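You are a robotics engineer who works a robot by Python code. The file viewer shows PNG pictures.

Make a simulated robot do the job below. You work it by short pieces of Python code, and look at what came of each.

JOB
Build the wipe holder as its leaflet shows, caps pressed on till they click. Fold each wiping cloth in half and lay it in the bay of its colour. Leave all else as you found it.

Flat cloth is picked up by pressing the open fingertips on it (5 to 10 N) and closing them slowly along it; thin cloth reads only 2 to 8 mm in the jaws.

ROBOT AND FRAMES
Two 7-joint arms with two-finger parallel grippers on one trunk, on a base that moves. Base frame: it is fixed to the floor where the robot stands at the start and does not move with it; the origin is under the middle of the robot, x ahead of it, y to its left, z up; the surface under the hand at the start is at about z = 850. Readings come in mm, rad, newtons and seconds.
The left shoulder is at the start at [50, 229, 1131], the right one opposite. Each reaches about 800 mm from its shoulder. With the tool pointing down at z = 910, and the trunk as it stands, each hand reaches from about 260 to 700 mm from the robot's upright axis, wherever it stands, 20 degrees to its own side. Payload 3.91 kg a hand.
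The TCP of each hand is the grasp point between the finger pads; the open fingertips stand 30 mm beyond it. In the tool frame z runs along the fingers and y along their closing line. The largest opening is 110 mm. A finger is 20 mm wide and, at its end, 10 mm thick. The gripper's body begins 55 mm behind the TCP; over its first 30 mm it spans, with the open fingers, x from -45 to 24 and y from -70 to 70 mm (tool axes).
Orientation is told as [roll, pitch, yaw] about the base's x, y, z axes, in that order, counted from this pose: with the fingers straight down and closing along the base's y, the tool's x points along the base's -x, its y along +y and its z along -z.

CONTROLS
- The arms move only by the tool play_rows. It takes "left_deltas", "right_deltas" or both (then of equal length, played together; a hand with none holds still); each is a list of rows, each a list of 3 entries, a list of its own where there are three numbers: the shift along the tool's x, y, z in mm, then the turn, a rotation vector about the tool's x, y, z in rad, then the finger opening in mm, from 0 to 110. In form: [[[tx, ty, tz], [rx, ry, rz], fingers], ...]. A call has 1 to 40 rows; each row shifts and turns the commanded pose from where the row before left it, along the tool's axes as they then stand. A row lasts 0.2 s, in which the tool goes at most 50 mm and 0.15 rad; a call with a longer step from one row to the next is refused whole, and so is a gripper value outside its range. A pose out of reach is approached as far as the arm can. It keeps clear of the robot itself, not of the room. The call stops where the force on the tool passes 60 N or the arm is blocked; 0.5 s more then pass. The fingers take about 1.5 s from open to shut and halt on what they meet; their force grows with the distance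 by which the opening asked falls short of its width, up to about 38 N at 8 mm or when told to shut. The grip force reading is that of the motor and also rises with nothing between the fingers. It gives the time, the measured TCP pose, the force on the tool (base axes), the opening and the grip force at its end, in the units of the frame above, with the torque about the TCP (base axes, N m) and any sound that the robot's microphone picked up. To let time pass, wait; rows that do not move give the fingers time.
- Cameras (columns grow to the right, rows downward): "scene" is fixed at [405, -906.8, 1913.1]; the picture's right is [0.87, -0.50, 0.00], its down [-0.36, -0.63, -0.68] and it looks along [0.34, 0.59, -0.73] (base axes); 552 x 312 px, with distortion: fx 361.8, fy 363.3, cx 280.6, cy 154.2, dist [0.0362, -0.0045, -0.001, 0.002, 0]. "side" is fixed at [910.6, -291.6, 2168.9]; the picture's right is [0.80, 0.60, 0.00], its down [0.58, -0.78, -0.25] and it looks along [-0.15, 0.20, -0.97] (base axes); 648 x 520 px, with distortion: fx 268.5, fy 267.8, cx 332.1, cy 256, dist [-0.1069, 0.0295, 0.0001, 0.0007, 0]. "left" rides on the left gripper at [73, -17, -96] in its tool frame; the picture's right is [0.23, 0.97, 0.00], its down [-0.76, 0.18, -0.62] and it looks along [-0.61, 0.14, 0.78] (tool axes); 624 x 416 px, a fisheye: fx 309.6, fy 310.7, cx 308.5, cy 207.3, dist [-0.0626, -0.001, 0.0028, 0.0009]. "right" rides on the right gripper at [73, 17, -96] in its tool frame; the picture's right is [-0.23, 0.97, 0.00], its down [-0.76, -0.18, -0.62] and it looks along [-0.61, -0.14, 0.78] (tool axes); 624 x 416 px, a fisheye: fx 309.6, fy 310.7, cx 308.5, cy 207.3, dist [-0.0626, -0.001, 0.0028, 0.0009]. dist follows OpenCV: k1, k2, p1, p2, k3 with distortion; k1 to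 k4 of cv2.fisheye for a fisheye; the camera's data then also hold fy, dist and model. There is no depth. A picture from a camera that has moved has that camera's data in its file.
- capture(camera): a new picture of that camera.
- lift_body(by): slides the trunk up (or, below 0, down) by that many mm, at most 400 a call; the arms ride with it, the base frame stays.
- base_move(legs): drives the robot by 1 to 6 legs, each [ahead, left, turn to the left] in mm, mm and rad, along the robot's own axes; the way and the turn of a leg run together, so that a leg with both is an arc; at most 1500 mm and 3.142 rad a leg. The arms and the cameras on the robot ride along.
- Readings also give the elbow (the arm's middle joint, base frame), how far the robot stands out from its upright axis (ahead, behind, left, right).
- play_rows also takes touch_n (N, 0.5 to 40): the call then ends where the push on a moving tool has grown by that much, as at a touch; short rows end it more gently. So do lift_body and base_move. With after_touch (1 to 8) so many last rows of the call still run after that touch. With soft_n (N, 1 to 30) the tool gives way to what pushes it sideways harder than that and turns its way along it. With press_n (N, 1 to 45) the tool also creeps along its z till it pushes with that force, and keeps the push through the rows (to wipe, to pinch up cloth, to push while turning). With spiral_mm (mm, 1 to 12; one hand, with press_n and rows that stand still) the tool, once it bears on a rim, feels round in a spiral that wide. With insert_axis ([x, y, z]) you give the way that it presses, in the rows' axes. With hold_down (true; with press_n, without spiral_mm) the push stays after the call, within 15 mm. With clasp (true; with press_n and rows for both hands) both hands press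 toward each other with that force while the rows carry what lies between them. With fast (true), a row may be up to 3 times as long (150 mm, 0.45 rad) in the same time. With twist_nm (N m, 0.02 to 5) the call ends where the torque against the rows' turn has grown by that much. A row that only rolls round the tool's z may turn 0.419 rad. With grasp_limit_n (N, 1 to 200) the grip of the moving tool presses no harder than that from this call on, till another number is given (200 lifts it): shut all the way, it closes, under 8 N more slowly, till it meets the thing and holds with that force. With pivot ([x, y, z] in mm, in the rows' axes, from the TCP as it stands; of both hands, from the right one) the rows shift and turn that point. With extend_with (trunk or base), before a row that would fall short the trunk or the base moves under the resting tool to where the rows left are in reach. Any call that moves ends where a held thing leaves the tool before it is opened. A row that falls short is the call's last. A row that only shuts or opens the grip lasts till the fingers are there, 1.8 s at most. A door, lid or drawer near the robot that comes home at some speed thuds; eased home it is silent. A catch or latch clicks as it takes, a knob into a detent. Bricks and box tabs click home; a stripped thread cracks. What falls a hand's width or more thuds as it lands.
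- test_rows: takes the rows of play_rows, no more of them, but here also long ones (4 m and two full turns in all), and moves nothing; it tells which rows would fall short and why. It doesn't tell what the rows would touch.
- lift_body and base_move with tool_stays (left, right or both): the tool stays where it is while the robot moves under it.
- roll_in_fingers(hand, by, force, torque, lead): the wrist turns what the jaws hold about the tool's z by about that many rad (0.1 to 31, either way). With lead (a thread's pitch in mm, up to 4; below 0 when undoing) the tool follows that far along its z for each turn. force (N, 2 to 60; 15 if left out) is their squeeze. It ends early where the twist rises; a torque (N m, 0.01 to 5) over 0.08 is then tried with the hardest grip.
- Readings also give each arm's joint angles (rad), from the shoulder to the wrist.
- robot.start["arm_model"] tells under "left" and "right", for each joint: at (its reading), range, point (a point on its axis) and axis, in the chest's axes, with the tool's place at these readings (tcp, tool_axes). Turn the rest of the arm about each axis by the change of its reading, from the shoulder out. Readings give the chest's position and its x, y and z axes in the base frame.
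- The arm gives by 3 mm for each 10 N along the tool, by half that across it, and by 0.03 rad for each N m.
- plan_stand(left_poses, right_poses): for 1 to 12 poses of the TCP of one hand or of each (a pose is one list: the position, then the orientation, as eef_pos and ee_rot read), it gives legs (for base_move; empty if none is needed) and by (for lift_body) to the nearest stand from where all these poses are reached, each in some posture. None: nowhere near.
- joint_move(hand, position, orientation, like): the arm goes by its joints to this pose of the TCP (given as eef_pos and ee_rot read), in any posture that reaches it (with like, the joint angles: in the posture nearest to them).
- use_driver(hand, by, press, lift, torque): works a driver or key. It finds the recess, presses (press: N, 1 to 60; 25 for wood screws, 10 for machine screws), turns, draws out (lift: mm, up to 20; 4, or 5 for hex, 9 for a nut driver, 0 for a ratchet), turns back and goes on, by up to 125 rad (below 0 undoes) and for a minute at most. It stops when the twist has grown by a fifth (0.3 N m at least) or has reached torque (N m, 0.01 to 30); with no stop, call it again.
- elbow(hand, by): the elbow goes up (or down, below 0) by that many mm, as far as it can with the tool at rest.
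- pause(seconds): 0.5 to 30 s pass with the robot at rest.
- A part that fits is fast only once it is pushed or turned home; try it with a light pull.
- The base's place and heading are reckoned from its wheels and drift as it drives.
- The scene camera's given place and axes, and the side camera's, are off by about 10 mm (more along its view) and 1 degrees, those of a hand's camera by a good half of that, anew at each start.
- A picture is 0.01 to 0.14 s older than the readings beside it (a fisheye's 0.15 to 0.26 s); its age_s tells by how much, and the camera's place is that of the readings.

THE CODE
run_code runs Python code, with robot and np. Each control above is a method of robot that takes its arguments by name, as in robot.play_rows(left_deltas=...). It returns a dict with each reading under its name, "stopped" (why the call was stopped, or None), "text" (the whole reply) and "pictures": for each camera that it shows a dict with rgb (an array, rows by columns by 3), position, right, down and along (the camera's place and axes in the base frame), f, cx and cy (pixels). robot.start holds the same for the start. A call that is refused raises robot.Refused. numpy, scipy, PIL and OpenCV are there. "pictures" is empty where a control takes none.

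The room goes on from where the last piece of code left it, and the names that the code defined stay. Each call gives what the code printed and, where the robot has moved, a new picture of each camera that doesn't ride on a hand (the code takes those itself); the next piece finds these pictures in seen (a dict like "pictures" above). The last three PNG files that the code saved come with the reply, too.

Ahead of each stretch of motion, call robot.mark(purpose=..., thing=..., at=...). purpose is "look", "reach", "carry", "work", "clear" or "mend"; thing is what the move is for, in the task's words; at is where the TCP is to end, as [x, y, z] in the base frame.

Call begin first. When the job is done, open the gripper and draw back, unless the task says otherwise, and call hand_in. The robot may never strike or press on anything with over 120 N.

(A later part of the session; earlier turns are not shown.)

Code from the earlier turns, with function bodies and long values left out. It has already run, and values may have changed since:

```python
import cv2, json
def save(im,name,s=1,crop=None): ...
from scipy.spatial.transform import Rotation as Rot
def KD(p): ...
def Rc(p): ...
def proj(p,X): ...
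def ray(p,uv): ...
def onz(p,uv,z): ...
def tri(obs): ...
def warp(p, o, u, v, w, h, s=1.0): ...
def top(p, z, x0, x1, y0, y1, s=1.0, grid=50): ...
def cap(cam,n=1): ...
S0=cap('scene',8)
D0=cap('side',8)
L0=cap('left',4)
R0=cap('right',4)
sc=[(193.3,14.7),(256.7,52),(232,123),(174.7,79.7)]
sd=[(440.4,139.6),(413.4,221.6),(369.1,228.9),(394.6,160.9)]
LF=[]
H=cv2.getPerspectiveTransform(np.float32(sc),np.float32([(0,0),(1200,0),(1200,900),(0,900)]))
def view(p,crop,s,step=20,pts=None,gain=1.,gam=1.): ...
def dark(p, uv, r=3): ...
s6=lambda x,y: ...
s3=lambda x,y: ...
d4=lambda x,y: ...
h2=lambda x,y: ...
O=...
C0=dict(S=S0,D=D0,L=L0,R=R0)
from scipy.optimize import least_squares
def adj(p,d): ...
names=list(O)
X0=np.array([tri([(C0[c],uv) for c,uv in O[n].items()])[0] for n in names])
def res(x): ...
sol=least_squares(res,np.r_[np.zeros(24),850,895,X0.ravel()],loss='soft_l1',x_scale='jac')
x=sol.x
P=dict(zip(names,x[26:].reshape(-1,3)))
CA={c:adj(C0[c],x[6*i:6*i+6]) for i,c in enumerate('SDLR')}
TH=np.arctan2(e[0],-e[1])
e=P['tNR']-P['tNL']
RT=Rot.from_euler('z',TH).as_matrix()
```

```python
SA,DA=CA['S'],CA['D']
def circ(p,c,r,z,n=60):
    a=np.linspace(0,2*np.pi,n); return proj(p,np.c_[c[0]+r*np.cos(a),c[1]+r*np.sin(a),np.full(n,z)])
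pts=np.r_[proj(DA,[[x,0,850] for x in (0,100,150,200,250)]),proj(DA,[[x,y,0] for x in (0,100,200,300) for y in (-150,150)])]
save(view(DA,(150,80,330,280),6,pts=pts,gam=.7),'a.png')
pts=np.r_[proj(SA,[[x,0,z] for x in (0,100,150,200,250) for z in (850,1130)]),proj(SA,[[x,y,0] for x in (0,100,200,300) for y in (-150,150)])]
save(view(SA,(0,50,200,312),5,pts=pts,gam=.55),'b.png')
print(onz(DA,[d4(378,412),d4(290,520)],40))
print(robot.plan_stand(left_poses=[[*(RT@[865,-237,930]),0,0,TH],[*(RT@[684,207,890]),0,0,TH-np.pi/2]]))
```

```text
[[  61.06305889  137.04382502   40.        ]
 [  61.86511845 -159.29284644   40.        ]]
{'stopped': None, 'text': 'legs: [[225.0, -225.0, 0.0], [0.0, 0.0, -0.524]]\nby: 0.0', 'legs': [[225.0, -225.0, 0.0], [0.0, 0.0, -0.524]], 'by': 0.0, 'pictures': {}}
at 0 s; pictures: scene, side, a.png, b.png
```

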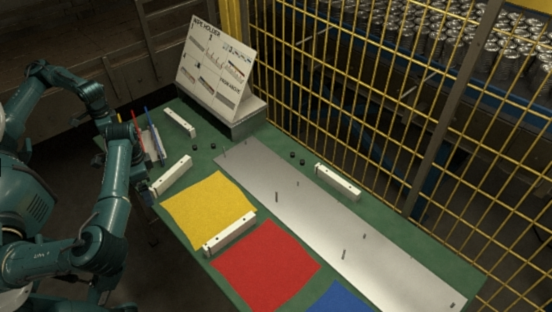

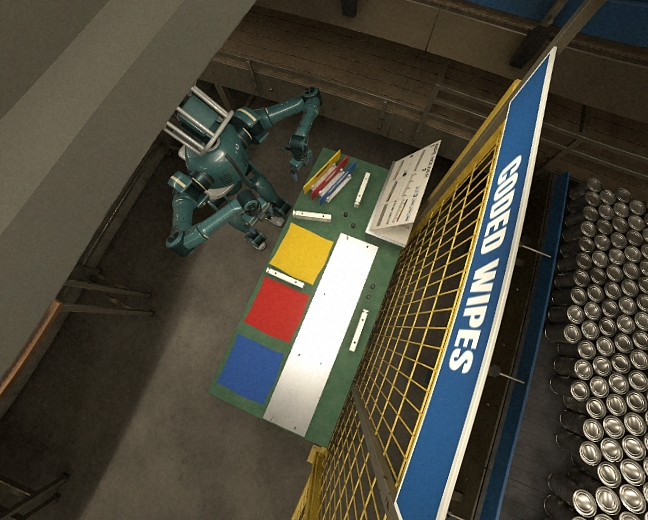

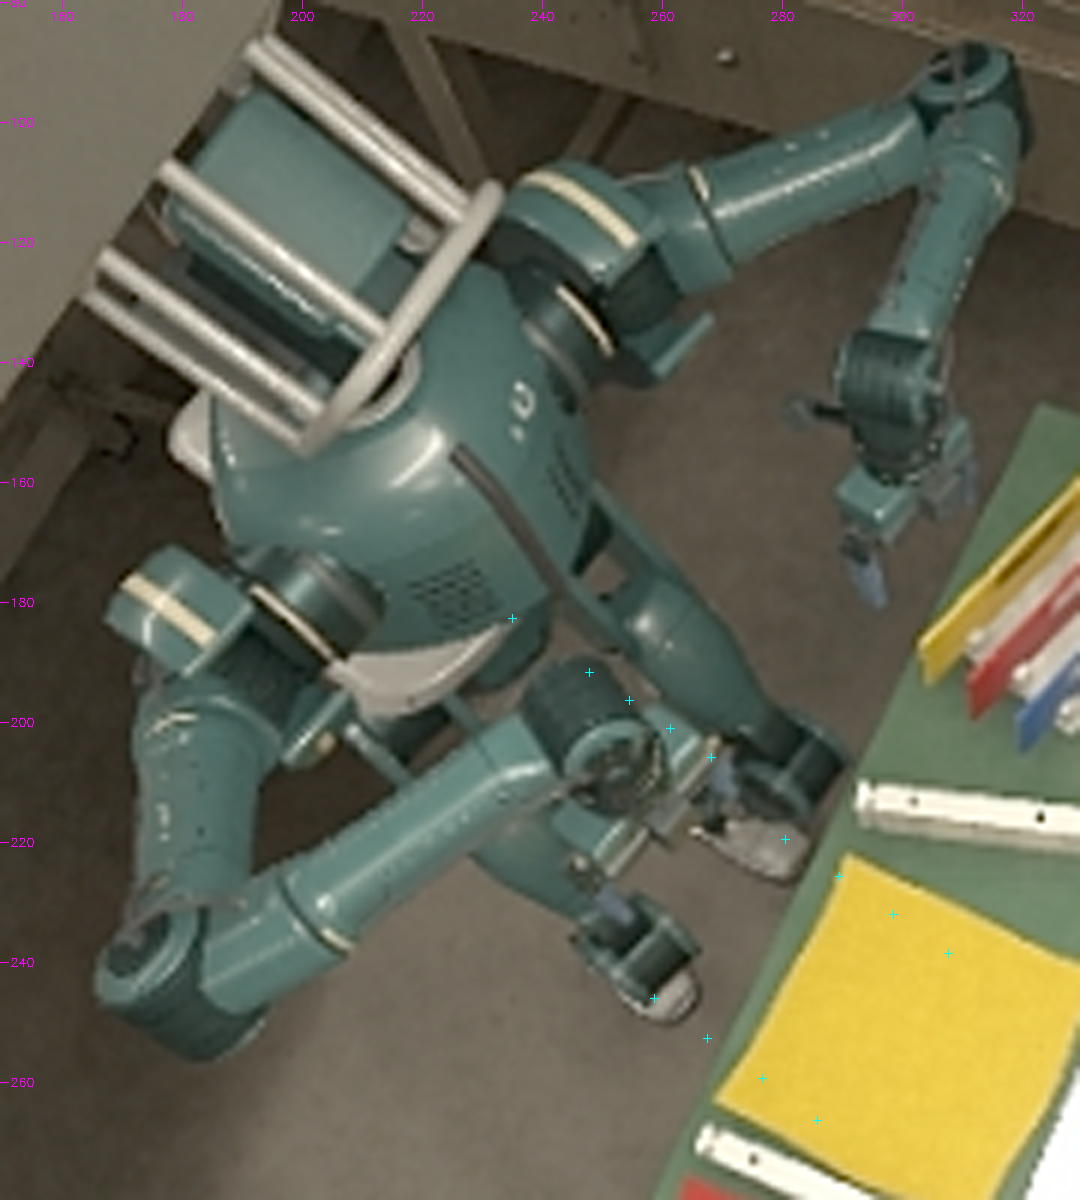

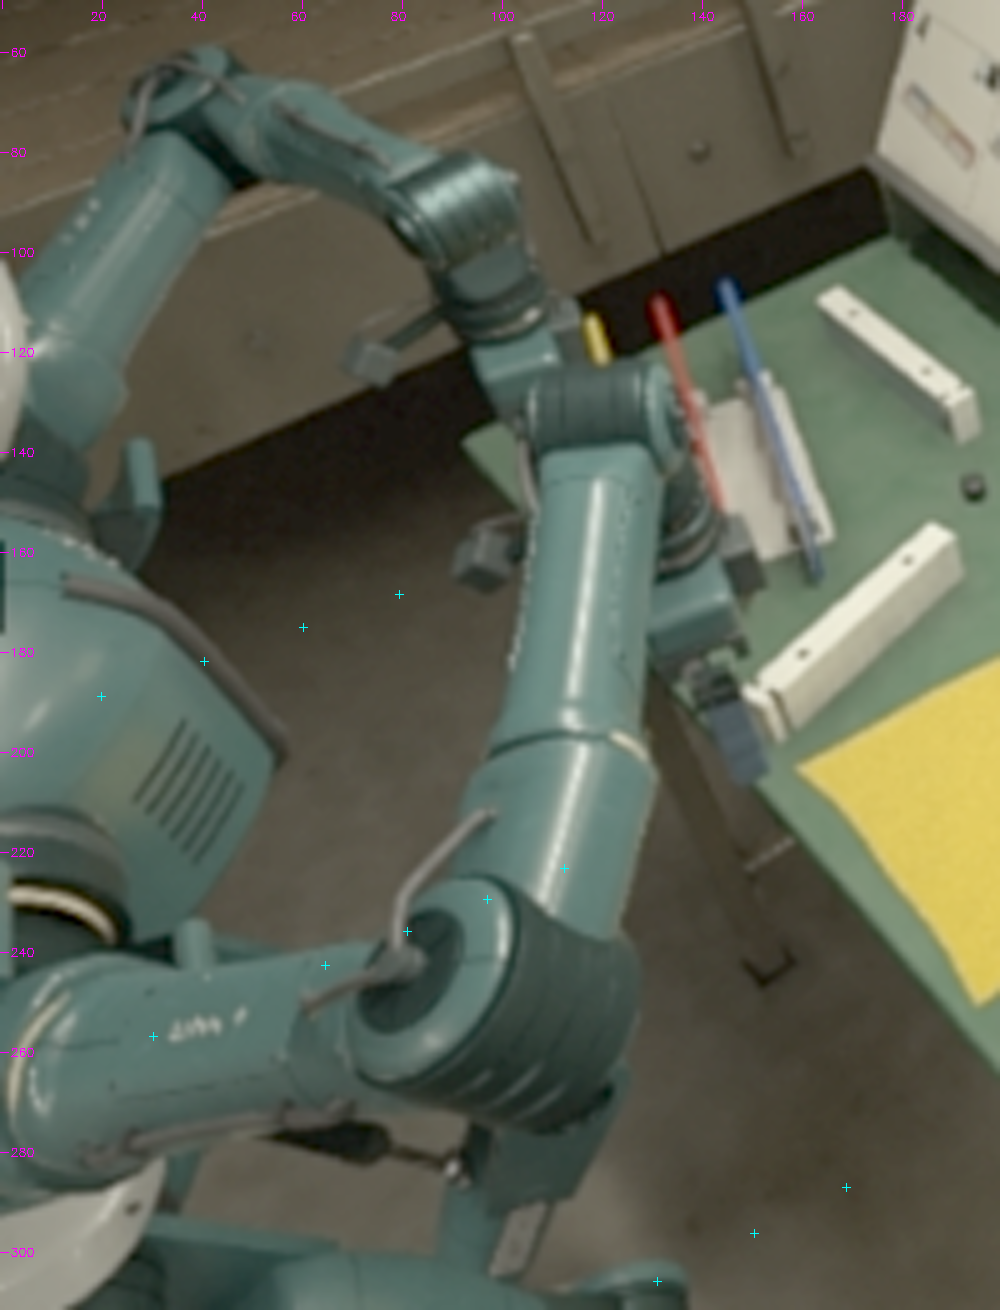

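```python
AM=robot.start['arm_model']
def fk(h,q):
    m=AM[h]; R=np.eye(3); t=np.zeros(3); pts=[];axs=[]
    for i in range(7):
        a=np.array(m['axis'][i]); a=a/np.linalg.norm(a); p=np.array(m['point'][i])
        pts.append(R@p+t); axs.append(R@a)
        Ri=Rot.from_rotvec(a*(q[i]-m['at'][i])).as_matrix()
        t=t+R@(p-Ri@p); R=R@Ri
    return R@np.array(m['tcp'])+t, R@np.array(m['tool_axes']).T, np.array(pts), np.array(axs)
for h in ('left','right'):
    p,R,pts,ax=fk(h,AM[h]['at'])
    print(np.linalg.norm(pts[3]-pts[1]),np.linalg.norm(pts[5]-pts[3]),np.linalg.norm(p-pts[5]))
def show_stand(r):
    if r.get('legs') is None: print(r['text']); return
    x=y=t=0
    for a,l,w in r['legs']:
        x+=a*np.cos(t)-l*np.sin(t); y+=a*np.sin(t)+l*np.cos(t); t+=w
    print(r['legs'],r['by'],(np.array([x,y,0])@RT).round(),np.degrees(t-TH).round())
for u in (800,850,900,950,1000):
    try: show_stand(robot.plan_stand(left_poses=[[*(RT@[u,-337,900]),0,0,TH]],right_poses=[[*(RT@[u,-700,900]),0,0,TH]]))
    except Exception as e: print(u,e)
print((onz(SA,[(153,244)],0)@RT).round(), (onz(CA['R'],[h2(328,250)],0)@RT).round(),(onz(CA['L'],[h2(745,55),h2(128,150)],0)@RT).round())
for z in (300,400,500,600): print(z,onz(DA,[(289,206),(266,236)],z).round())
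```

```text
310.62802513617476 300.59229863720725 190.00805246094177
310.64561802800307 300.69687394450904 190.00889452865093
[[375.0, -450.0, 0.0], [0.0, 0.0, 0.262]] 0.0 [ 255. -527.    0.] 1.0
[[375.0, -450.0, 0.0], [0.0, 0.0, 0.262]] 0.0 [ 255. -527.    0.] 1.0
legs: None
by: None
legs: None
by: None
legs: None
by: None
[[397. 365.  -0.]] [[ 404. -997.    0.]] [[  413.   348.     0.]
 [  412. -1032.     0.]]
300 [[109. 213. 300.]
 [121. -77. 300.]]
400 [[152. 186. 400.]
 [163. -89. 400.]]
500 [[ 194.  159.  500.]
 [ 205. -100.  500.]]
600 [[ 237.  132.  600.]
 [ 247. -111.  600.]]
at 0 s; pictures: scene, side
```

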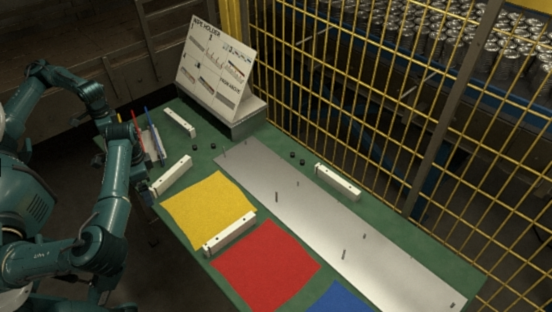

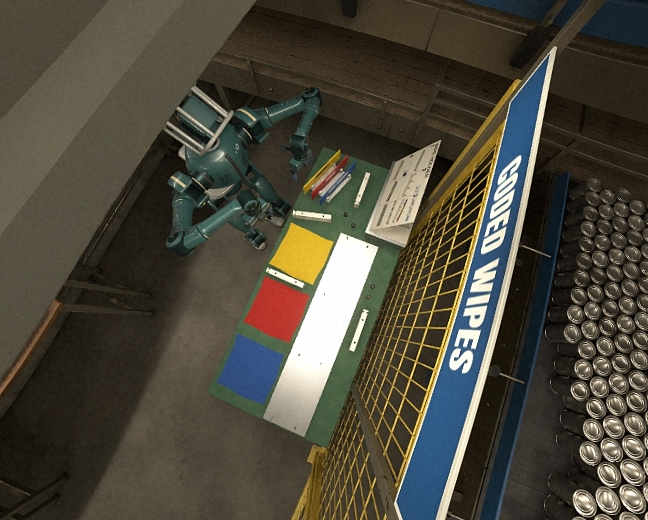

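```python
def PS(u,v,z,yaw): return [*(RT@[u,v,z]),0,0,TH+np.radians(yaw)]
import time
t0=time.time()
for nm,kw in [('D4 L',dict(left_poses=[PS(921,-488,895,90)])),('D4 R',dict(right_poses=[PS(921,-488,895,90)])),
  ('D4R+pin4',dict(right_poses=[PS(921,-488,895,90),PS(765,-995,900,0)])),
  ('D4L+pin3',dict(left_poses=[PS(921,-488,895,90),PS(765,-692,900,0)])),
  ('D4L+pin2',dict(left_poses=[PS(921,-488,895,90),PS(765,-388,900,0)])),
  ('D4R+pin3',dict(right_poses=[PS(921,-488,895,90),PS(765,-692,900,0)])),
  ('D1L+pin1',dict(left_poses=[PS(684,207,895,-90),PS(765,-85,900,0)])),
  ('pan',dict(left_poses=[PS(860,-540,935,90)],right_poses=[PS(860,-843,935,90)])),
  ('far',dict(left_poses=[PS(980,-488,895,90)])),('far',dict(left_poses=[PS(1040,-488,895,90)])),('far',dict(left_poses=[PS(1100,-488,895,90)])),
  ('far2',dict(left_poses=[PS(870,-300,895,0)],right_poses=[PS(870,-758,895,0)])),
  ('far2',dict(left_poses=[PS(890,-200,895,0)],right_poses=[PS(890,-658,895,0)])),
  ('far2',dict(left_poses=[PS(910,-250,895,0)],right_poses=[PS(910,-708,895,0)])),
  ]:
    print(nm,end=' '); show_stand(robot.plan_stand(**kw))
print(time.time()-t0)
```

```text
D4 L [[300.0, -375.0, 0.0], [0.0, 0.0, -1.047]] -200.0 [ 200. -436.    0.] -74.0
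D4 R [[300.0, -450.0, 0.0], [0.0, 0.0, 1.571]] 0.0 [ 182. -509.    0.] 76.0
D4R+pin4 [[300.0, -525.0, 0.0], [0.0, 0.0, 1.571]] 0.0 [ 164. -582.    0.] 76.0
D4L+pin3 [[300.0, -375.0, 0.0], [0.0, 0.0, -1.047]] -200.0 [ 200. -436.    0.] -74.0
D4L+pin2 [[300.0, -375.0, 0.0], [0.0, 0.0, -1.047]] -200.0 [ 200. -436.    0.] -74.0
D4R+pin3 [[300.0, -450.0, 0.0], [0.0, 0.0, 1.571]] 0.0 [ 182. -509.    0.] 76.0
D1L+pin1 [[225.0, -75.0, 0.0]] 0.0 [ 200. -127.    0.] -14.0
pan legs: None
by: None
far [[300.0, -375.0, 0.0], [0.0, 0.0, -1.047]] -200.0 [ 200. -436.    0.] -74.0
far legs: None
by: None
far legs: None
by: None
far2 [[375.0, -450.0, 0.0], [0.0, 0.0, 0.262]] 0.0 [ 255. -527.    0.] 1.0
far2 legs: None
by: None
far2 legs: None
by: None
2.1288130283355713
at 0 s; pictures: scene, side
```

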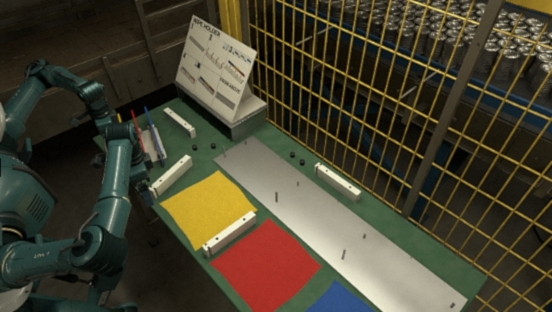

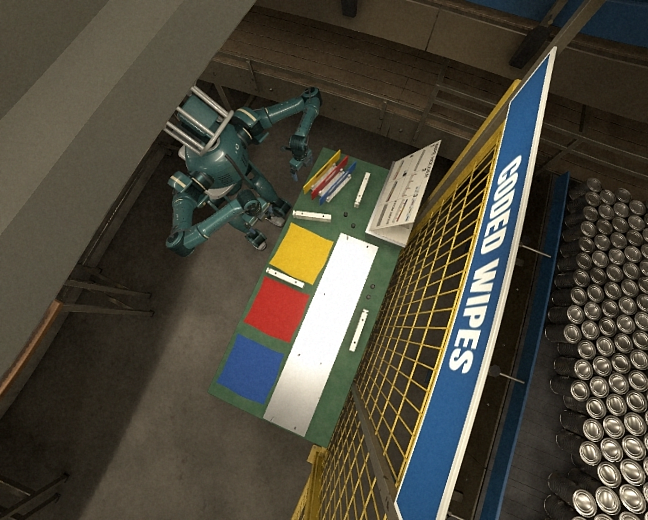

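```python
R_DOWN=np.diag([-1.,1.,-1.])
ST=dict(robot.start)
def upd(r,show=True):
    for k,v in r.items():
        if k not in('pictures','text'): ST[k]=v
    if show:
        print('t',r.get('time'),'stopped:',r.get('stopped'))
        for h in('left','right'):
            p,R=tpose(h); e=np.degrees(Rot.from_matrix(R@R_DOWN.T).as_euler('xyz'))
            print(h,p.round(1),e.round(2),'F',(np.array(ST[h+'_contact_force'])@RT).round(1),'w',ST[h+'_width'],'g',ST[h+'_gripper_force'],'q',np.round(ST[h+'_joint angles'],2))
        known=('time','left_','right_','trunk','robot x','stands','chest','at ')
        ex=[l for l in r['text'].split('\n') if not l.startswith(known)]
        if ex: print(ex)
    return r
def bpose(h):
    return np.array(ST[h+'_eef_pos'],float), Rot.from_euler('xyz',ST[h+'_ee_rot']).as_matrix()@R_DOWN
def tpose(h):
    p,R=bpose(h); return p@RT, RT.T@R
def TR(yaw,pitch=0,roll=0):
    # tool orientation in the table frame: yaw about z, then lean (pitch>0: fingers point away from the robot; roll>0: to the left)
    return Rot.from_euler('y',-pitch,degrees=True).as_matrix()@Rot.from_euler('x',roll,degrees=True).as_matrix()@Rot.from_euler('z',yaw,degrees=True).as_matrix()@R_DOWN
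def stand():
    x,y,t=ST['robot x, y, heading']; c=np.array(ST['chest axes']); p=np.array(ST['chest position'])
    return (p@RT).round(1), round(float(np.degrees(np.arctan2(c[0][1],c[0][0])-TH)),2)
def leg_to(u,v,hd):
    x,y,t=ST['robot x, y, heading']; g=RT@[u,v,0]; w=TH+np.radians(hd)-t
    d=Rot.from_euler('z',-(t+w/2)).apply(g-[x,y,0])/np.sinc(w/2/np.pi)
    return [float(d[0]),float(d[1]),float(w)]
def mark(purpose,thing,at): robot.mark(purpose=purpose,thing=thing,at=[float(a) for a in RT@np.array(at,float)])
def hand_after(h,u,v,hd):
    s,h0=stand(); p,_=tpose(h); d=p-[s[0],s[1],0]
    return Rot.from_euler('z',hd-h0,degrees=True).apply(d)+[u,v,0]
def drive(u,v,hd,purpose,thing,h='left'):
    mark(purpose,thing,hand_after(h,u,v,hd))
    r=upd(robot.base_move(legs=[leg_to(u,v,hd)])); print(stand(),ST['robot x, y, heading']); return r
print(leg_to(240,-110,0),hand_after('left',240,-110,0))
r=drive(240,-110,0,'reach','first divider of the wipe holder')
L1=cap('left',3); R1=cap('right',3)
save(L1,'l.png',2); save(R1,'r.png',2)
```

```text
[253.14556634965254, -79.344131677649, 0.24425513531541795] [ 597.59070848  103.69133097 1036.2       ]
t 2.2 stopped: None
left [ 599.7  103.9 1036.2] [-0.29 -0.4   0.1 ] F [ 0.5 -0.2  0.1] w 109.9 g 0.0 q [ 1.82  1.01 -1.52  2.17  1.83 -1.71  1.18]
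right [ 643.3 -229.4 1104.9] [-0.52 -0.17 -0.07] F [-0.1 -0.3  0. ] w 109.9 g 0.0 q [ 2.05  0.62 -1.62  1.84 -1.14  1.69 -1.91]
(array([ 242.3, -110.1, 1130.6]), 0.06) [261.1, -43.7, 0.251]
at 2 s; pictures: scene, side, l.png, r.png
```

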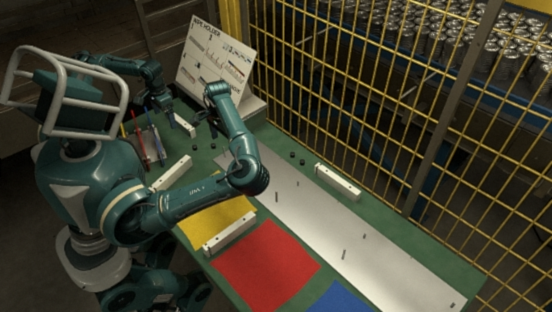

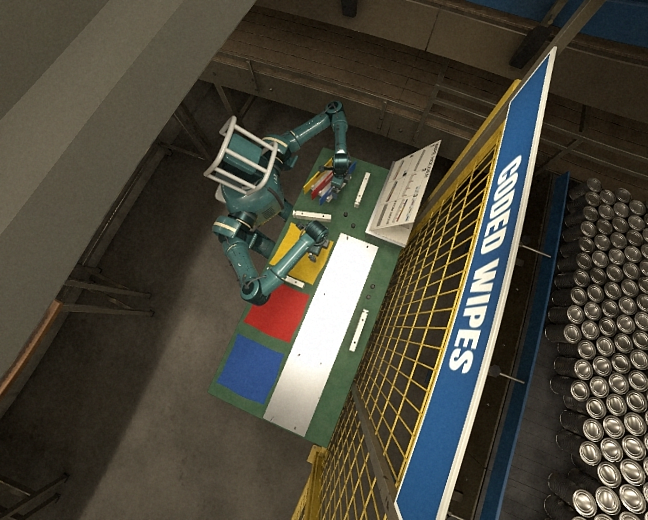

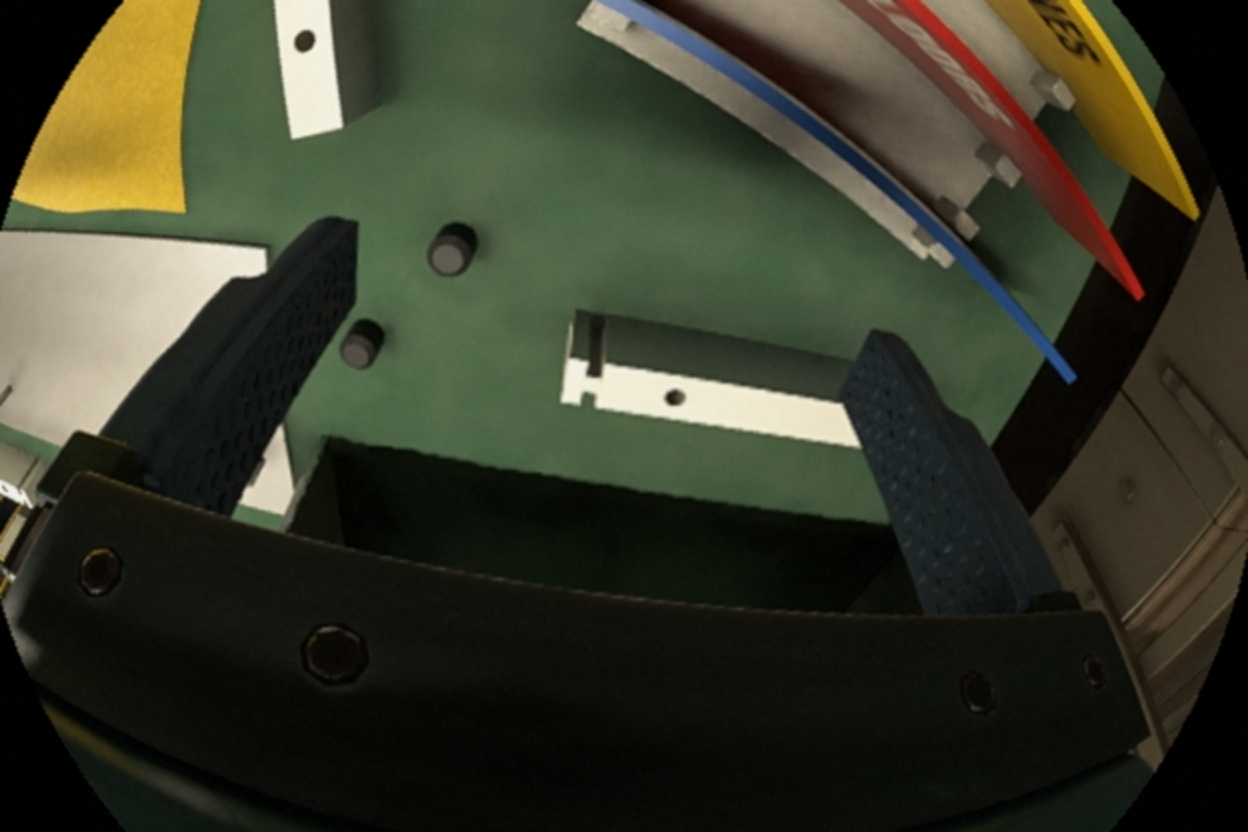

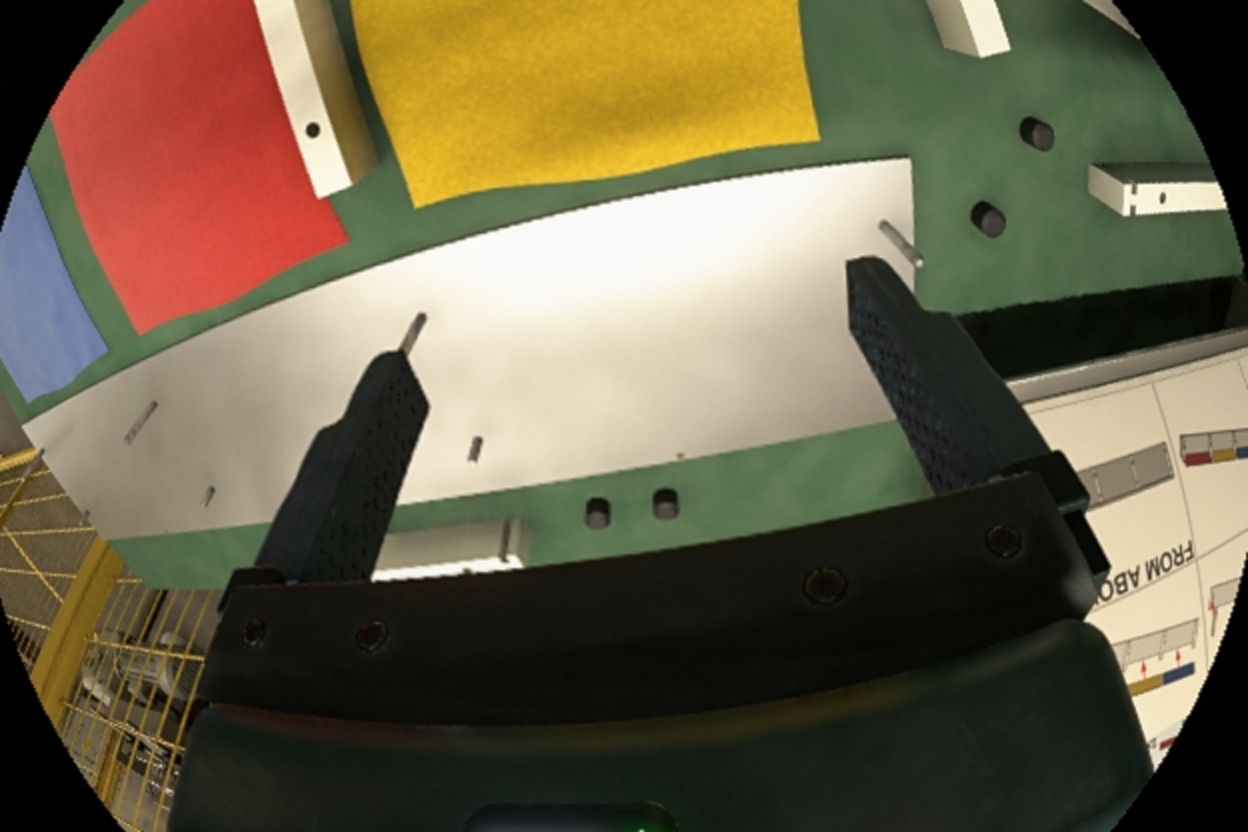

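```python
from scipy.spatial.transform import Slerp
GW={'left':110.,'right':110.}
def dense(start,wps,blend):
    # start=(p,R,w); wps=[(p,R,w)] -> dense polyline with rounded corners
    pts=[start]
    for w in wps:
        pts.append((np.array(w[0],float) if w[0] is not None else pts[-1][0], w[1] if w[1] is not None else pts[-1][1], w[2] if len(w)>2 and w[2] is not None else pts[-1][2]))
    def lerp(a,b,t):
        rv=Rot.from_matrix(a[1].T@b[1]).as_rotvec()
        return (a[0]+(b[0]-a[0])*t, a[1]@Rot.from_rotvec(rv*t).as_matrix(), a[2]+(b[2]-a[2])*t)
    def ln(a,b): return max(np.linalg.norm(b[0]-a[0]),300*Rot.from_matrix(a[1].T@b[1]).magnitude(),1e-6)
    out=[pts[0]]; cur=pts[0]
    for i in range(1,len(pts)):
        if i<len(pts)-1 and blend>0:
            a=lerp(pts[i],pts[i-1],min(.5,blend/ln(pts[i],pts[i-1]))); b=lerp(pts[i],pts[i+1],min(.5,blend/ln(pts[i],pts[i+1])))
            out+=[lerp(cur,a,t) for t in np.linspace(0,1,25)[1:]]
            out+=[lerp(lerp(a,pts[i],t),lerp(pts[i],b,t),t) for t in np.linspace(0,1,13)[1:]]; cur=b
        else:
            out+=[lerp(cur,pts[i],t) for t in np.linspace(0,1,25)[1:]]; cur=pts[i]
    return out,lerp
def path_len(D,v,w):
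    s=[0]
    for a,b in zip(D,D[1:]): s.append(s[-1]+max(np.linalg.norm(b[0]-a[0])/v,Rot.from_matrix(a[1].T@b[1]).magnitude()/w,1e-9))
    return np.array(s)
def sample(D,lerp,s,n):
    k=np.ones(n)
    if n>=4: k[0]=k[-1]=.5
    tt=np.cumsum(k)/k.sum()*s[-1]; out=[]
    for t in tt:
        i=min(np.searchsorted(s,t)-1,len(s)-2); i=max(i,0)
        out.append(lerp(D[i],D[i+1],min(1,(t-s[i])/(s[i+1]-s[i]))))
    return out
def to_rows(start,poses):
    rows=[]; p,R=start[0],start[1]
    for q,Q,w in poses:
        rows.append([[float(a) for a in R.T@(q-p)],[float(a) for a in Rot.from_matrix(R.T@Q).as_rotvec()],float(np.clip(w,0,110))]); p,R=q,Q
    return rows
def plan(left=None,right=None,v=45,w=.14,blend=40,n=None):
    info={}
    for h,wp in(('left',left),('right',right)):
        if wp is None: continue
        st=(*tpose(h),GW[h]); D,lerp=dense(st,wp,blend); info[h]=(st,D,lerp,path_len(D,v,w))
    m=max(i[3][-1] for i in info.values()); N=int(np.ceil(m-1e-6)); N=max(N,1)
    if N>=4: N+=1
    if n: N=max(N,n)
    return {h+'_deltas':to_rows(st,sample(D,lerp,s,N)) for h,(st,D,lerp,s) in info.items()}
def play(rows,show=True,**kw):
    n=len(next(iter(rows.values())))
    for i in range(0,n,40):
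        r=robot.play_rows(**{k:v[i:i+40] for k,v in rows.items()},**kw)
        upd(r,show)
        if r['stopped']: break
    for k,v in rows.items(): GW[k.split('_')[0]]=v[-1][2]
    return r
def test(rows):
    r=robot.test_rows(**rows); print('test',len(next(iter(rows.values()))),'rows:',r['text']); return r
def go(left=None,right=None,v=45,w=.14,blend=40,n=None,show=True,**kw):
    return play(plan(left,right,v,w,blend,n),show,**kw)
rows=plan(left=[([680,170,1105],TR(0,50))])
test(rows)
```

```text
test 8 rows: every row is in reach
at 2 s; pictures: scene, side
```

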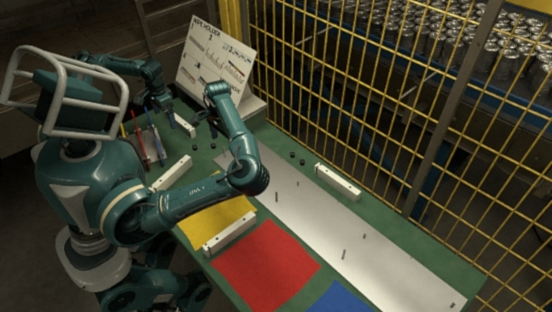

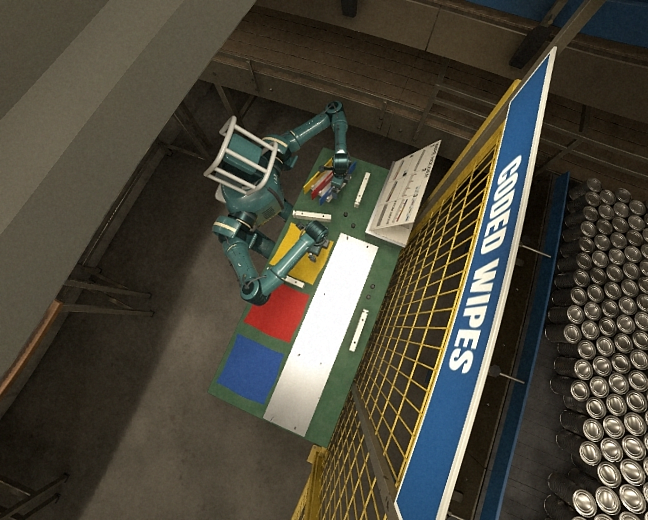

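```python
def capT(h,n=3):
    # picture with camera data in the table frame, plus the tool pose
    p=cap(h,n); q=dict(p)
    for k in('position','right','down','along'): q[k]=np.array(p[k])@RT
    if h in GW: q['tool']=tpose(h); q['q']=list(ST[h+'_joint angles']); q['hand']=h; q['w']=ST[h+'_width']
    return q
L1=capT('left'); R1=capT('right')
CT={}
for h,p in(('left',L1),('right',R1)):
    t,R=p['tool']; CT[h]=(R.T@(p['position']-t),Rc(p)@R); print(CT[h])
def virt(h,t,R):
    q=dict(L1 if h=='left' else R1); q['position']=np.array(t)+R@CT[h][0]; q['right'],q['down'],q['along']=CT[h][1]@R.T; return q
LFT=np.array([P['LF%d'%i]@RT for i in range(4)])
im=view(L1,(0,0,624,416),2,0)
for (t,R),col in zip([([680,170,1105],TR(0,50)),([680,170,1105],TR(0,60)),([660,190,1120],TR(0,55))],[(255,0,0),(0,255,0),(0,128,255)]):
    q=virt('left',t,R)
    for a,b in zip(LFT,np.roll(LFT,1,0)):
        cv2.polylines(im,[np.int32(proj(q,np.linspace(a,b,20))*2)],False,col,2)
save(im,'a.png')
```

```text
(array([ 72.18610172, -16.72358464, -95.02519895]), array([[ 2.28514597e-01,  9.73540412e-01, -3.82141296e-04],
       [-7.61089919e-01,  1.78402292e-01, -6.23630305e-01],
       [-6.07061129e-01,  1.42799472e-01,  7.81719321e-01]]))
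(array([ 72.48804867,  17.28824524, -95.07733366]), array([[-2.26196520e-01,  9.74081673e-01, -1.67005731e-04],
       [-7.61358740e-01, -1.76905970e-01, -6.23728424e-01],
       [-6.07591971e-01, -1.40958047e-01,  7.81641110e-01]]))
at 2 s; pictures: a.png
```

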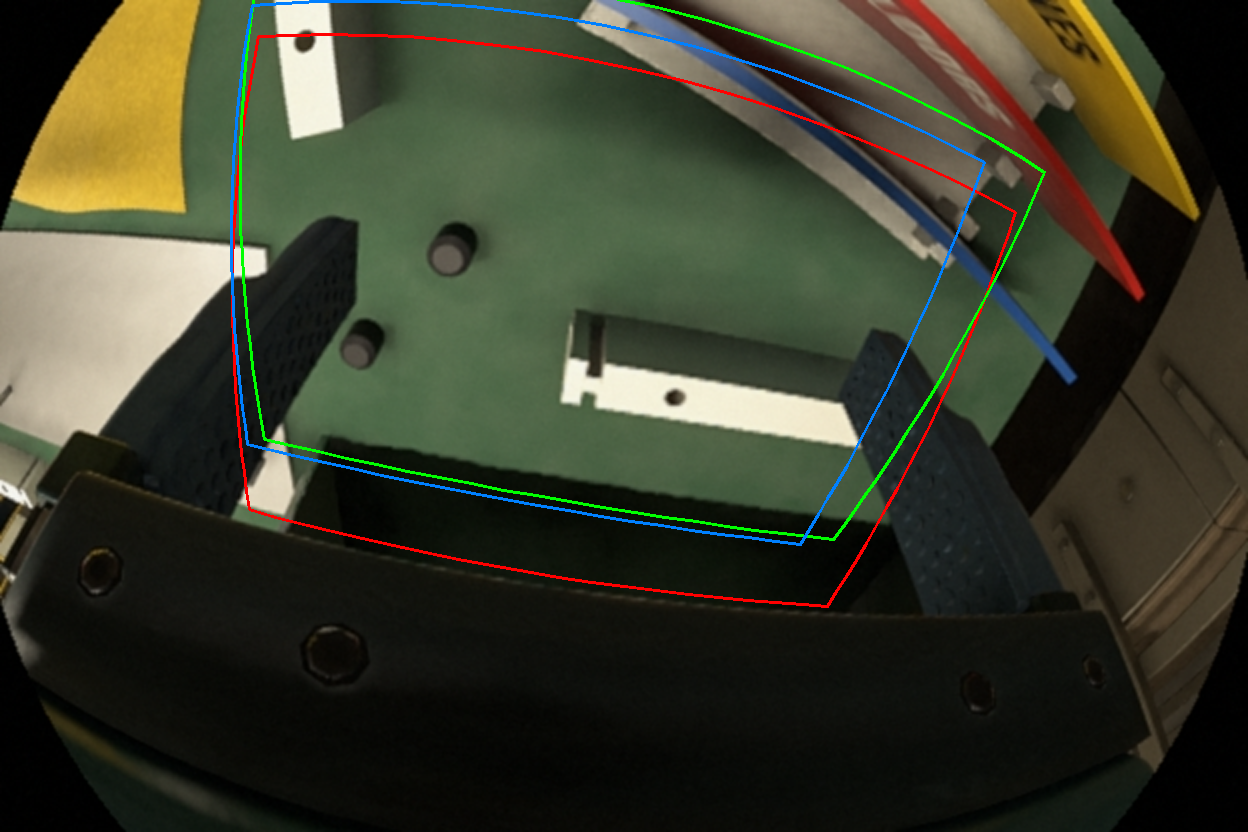

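```python
mark('look','leaflet of the wipe holder',[680,115,1095])
r=go(left=[([680,115,1095],TR(0,53))])
L2=capT('left',8)
save(L2,'l.png',2)
a,b,c,d=LFT
u=(b-a)/np.linalg.norm(b-a); v=(d-a); v-=u*(v@u); v/=np.linalg.norm(v)
save(warp(L2,a-10*u-10*v,u,v,440,320,3.5),'a.png')
```

```text
t 4.3 stopped: None
left [ 680.1  114.3 1095.4] [  0.17 -53.11   0.1 ] F [ 0.2  0.5 -0.6] w 109.9 g 0.0 q [ 1.84  1.16 -1.52  2.44  0.98 -1.43  1.32]
right [ 643.7 -229.6 1105. ] [-0.52 -0.17 -0.07] F [ 0.1 -0.   0.1] w 109.9 g 0.1 q [ 2.05  0.62 -1.62  1.84 -1.14  1.69 -1.91]
["left joints allow a turn about the tool's z of: [4.363, -1.745]"]
at 4 s; pictures: scene, side, l.png, a.png
```

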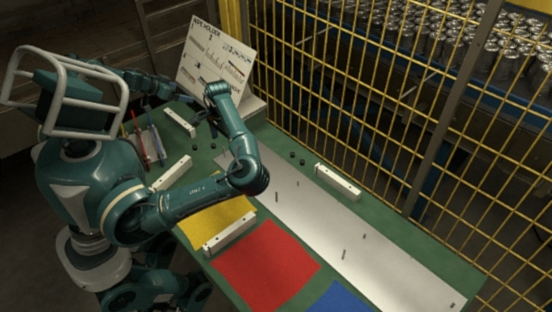

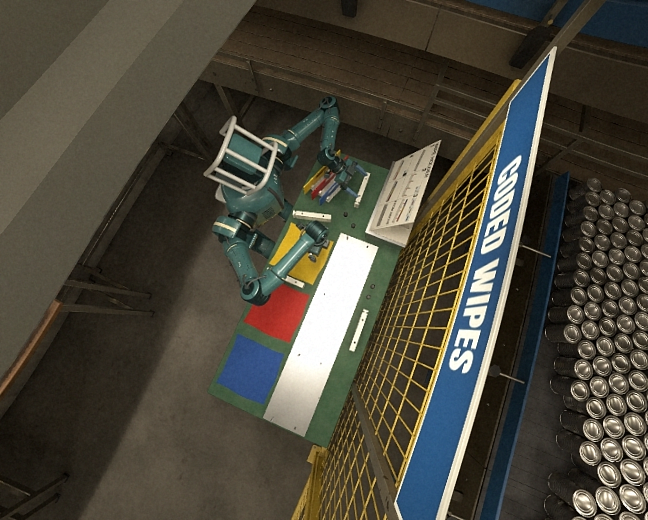

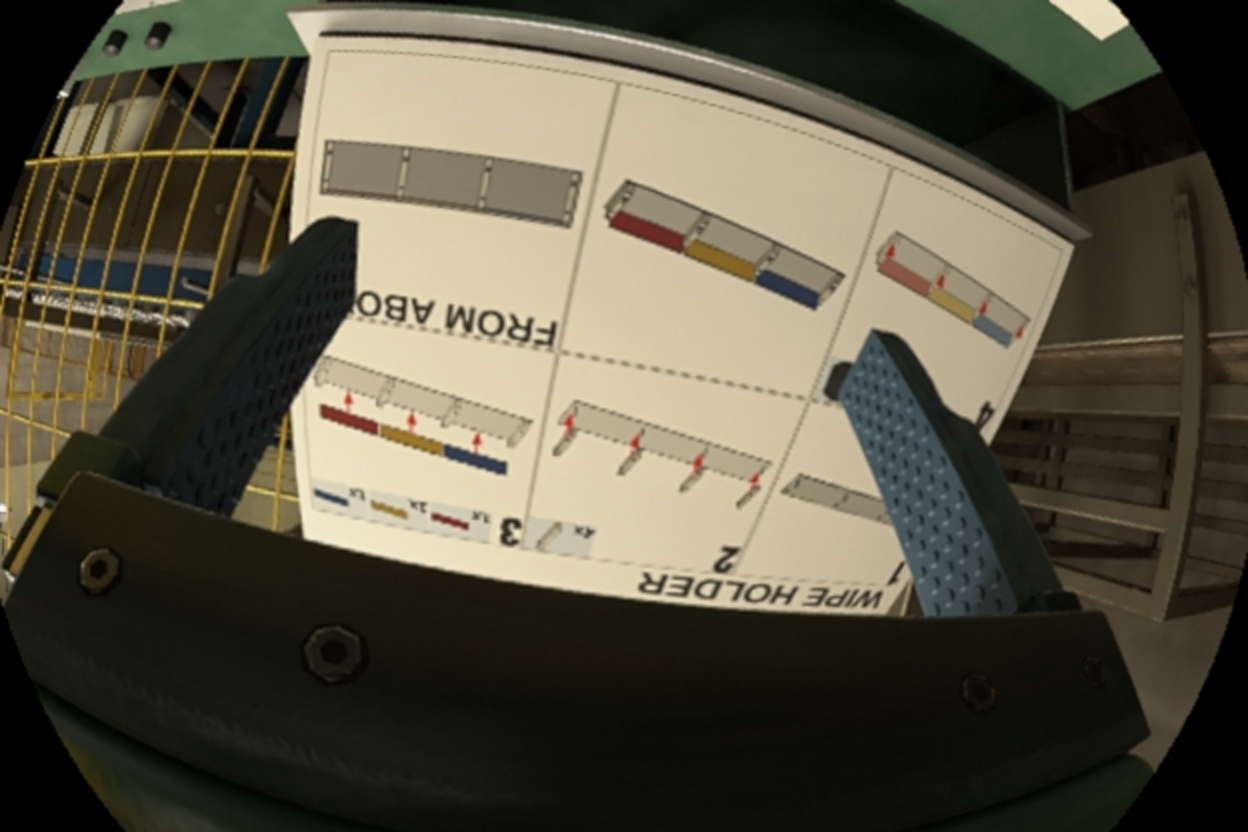

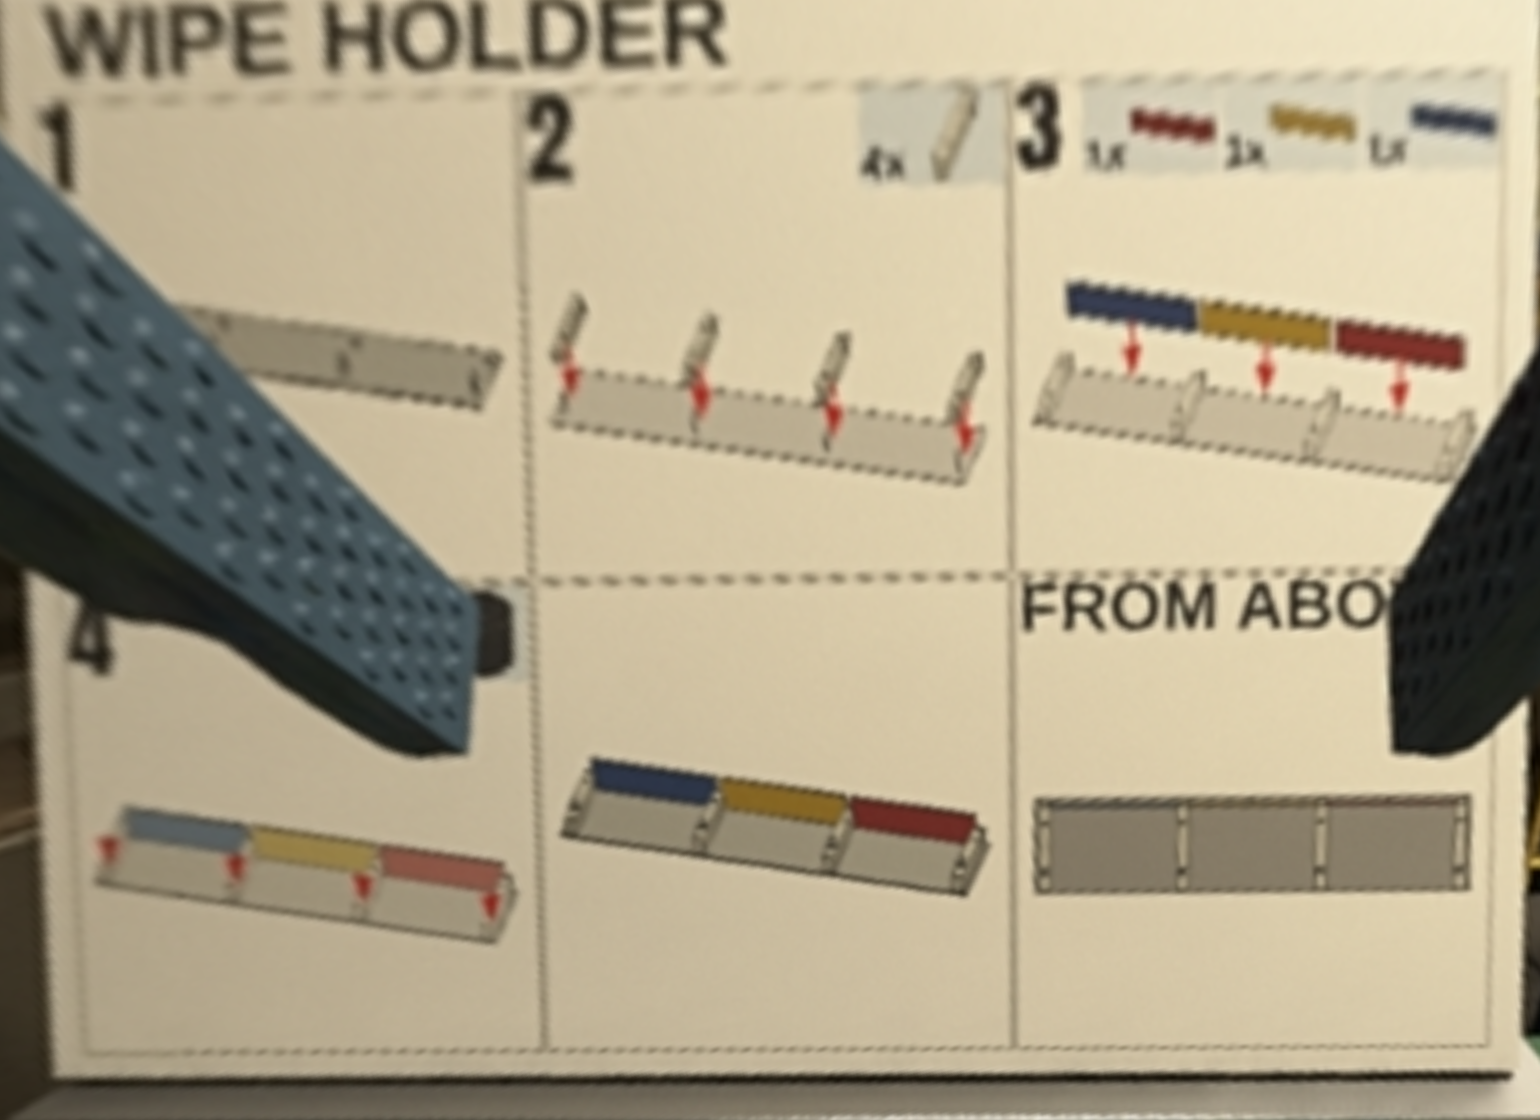

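```python
mark('reach','first divider',[684,205,965])
rows=plan(left=[([684,205,965],TR(-88),62)]); test(rows)
r=play(rows)
L3=capT('left',4)
save(view(L3,(0,0,624,416),2.4,50),'l.png')
```

```text
test 14 rows: every row is in reach
t 7.6 stopped: None
left [683.8 205.  964.7] [ -0.29  -0.11 -88.42] F [ 0.3 -0.3  0.2] w 63.5 g 0.0 q [ 1.71  1.11 -1.68  1.84  1.64 -1.58 -0.82]
right [ 643.7 -229.6 1105. ] [-0.52 -0.17 -0.07] F [-0.  -0.1 -0.1] w 109.9 g 0.1 q [ 2.05  0.62 -1.62  1.84 -1.14  1.69 -1.91]
["left joints allow a turn about the tool's z of: [2.094, -3.84]"]
at 8 s; pictures: scene, side, l.png
```

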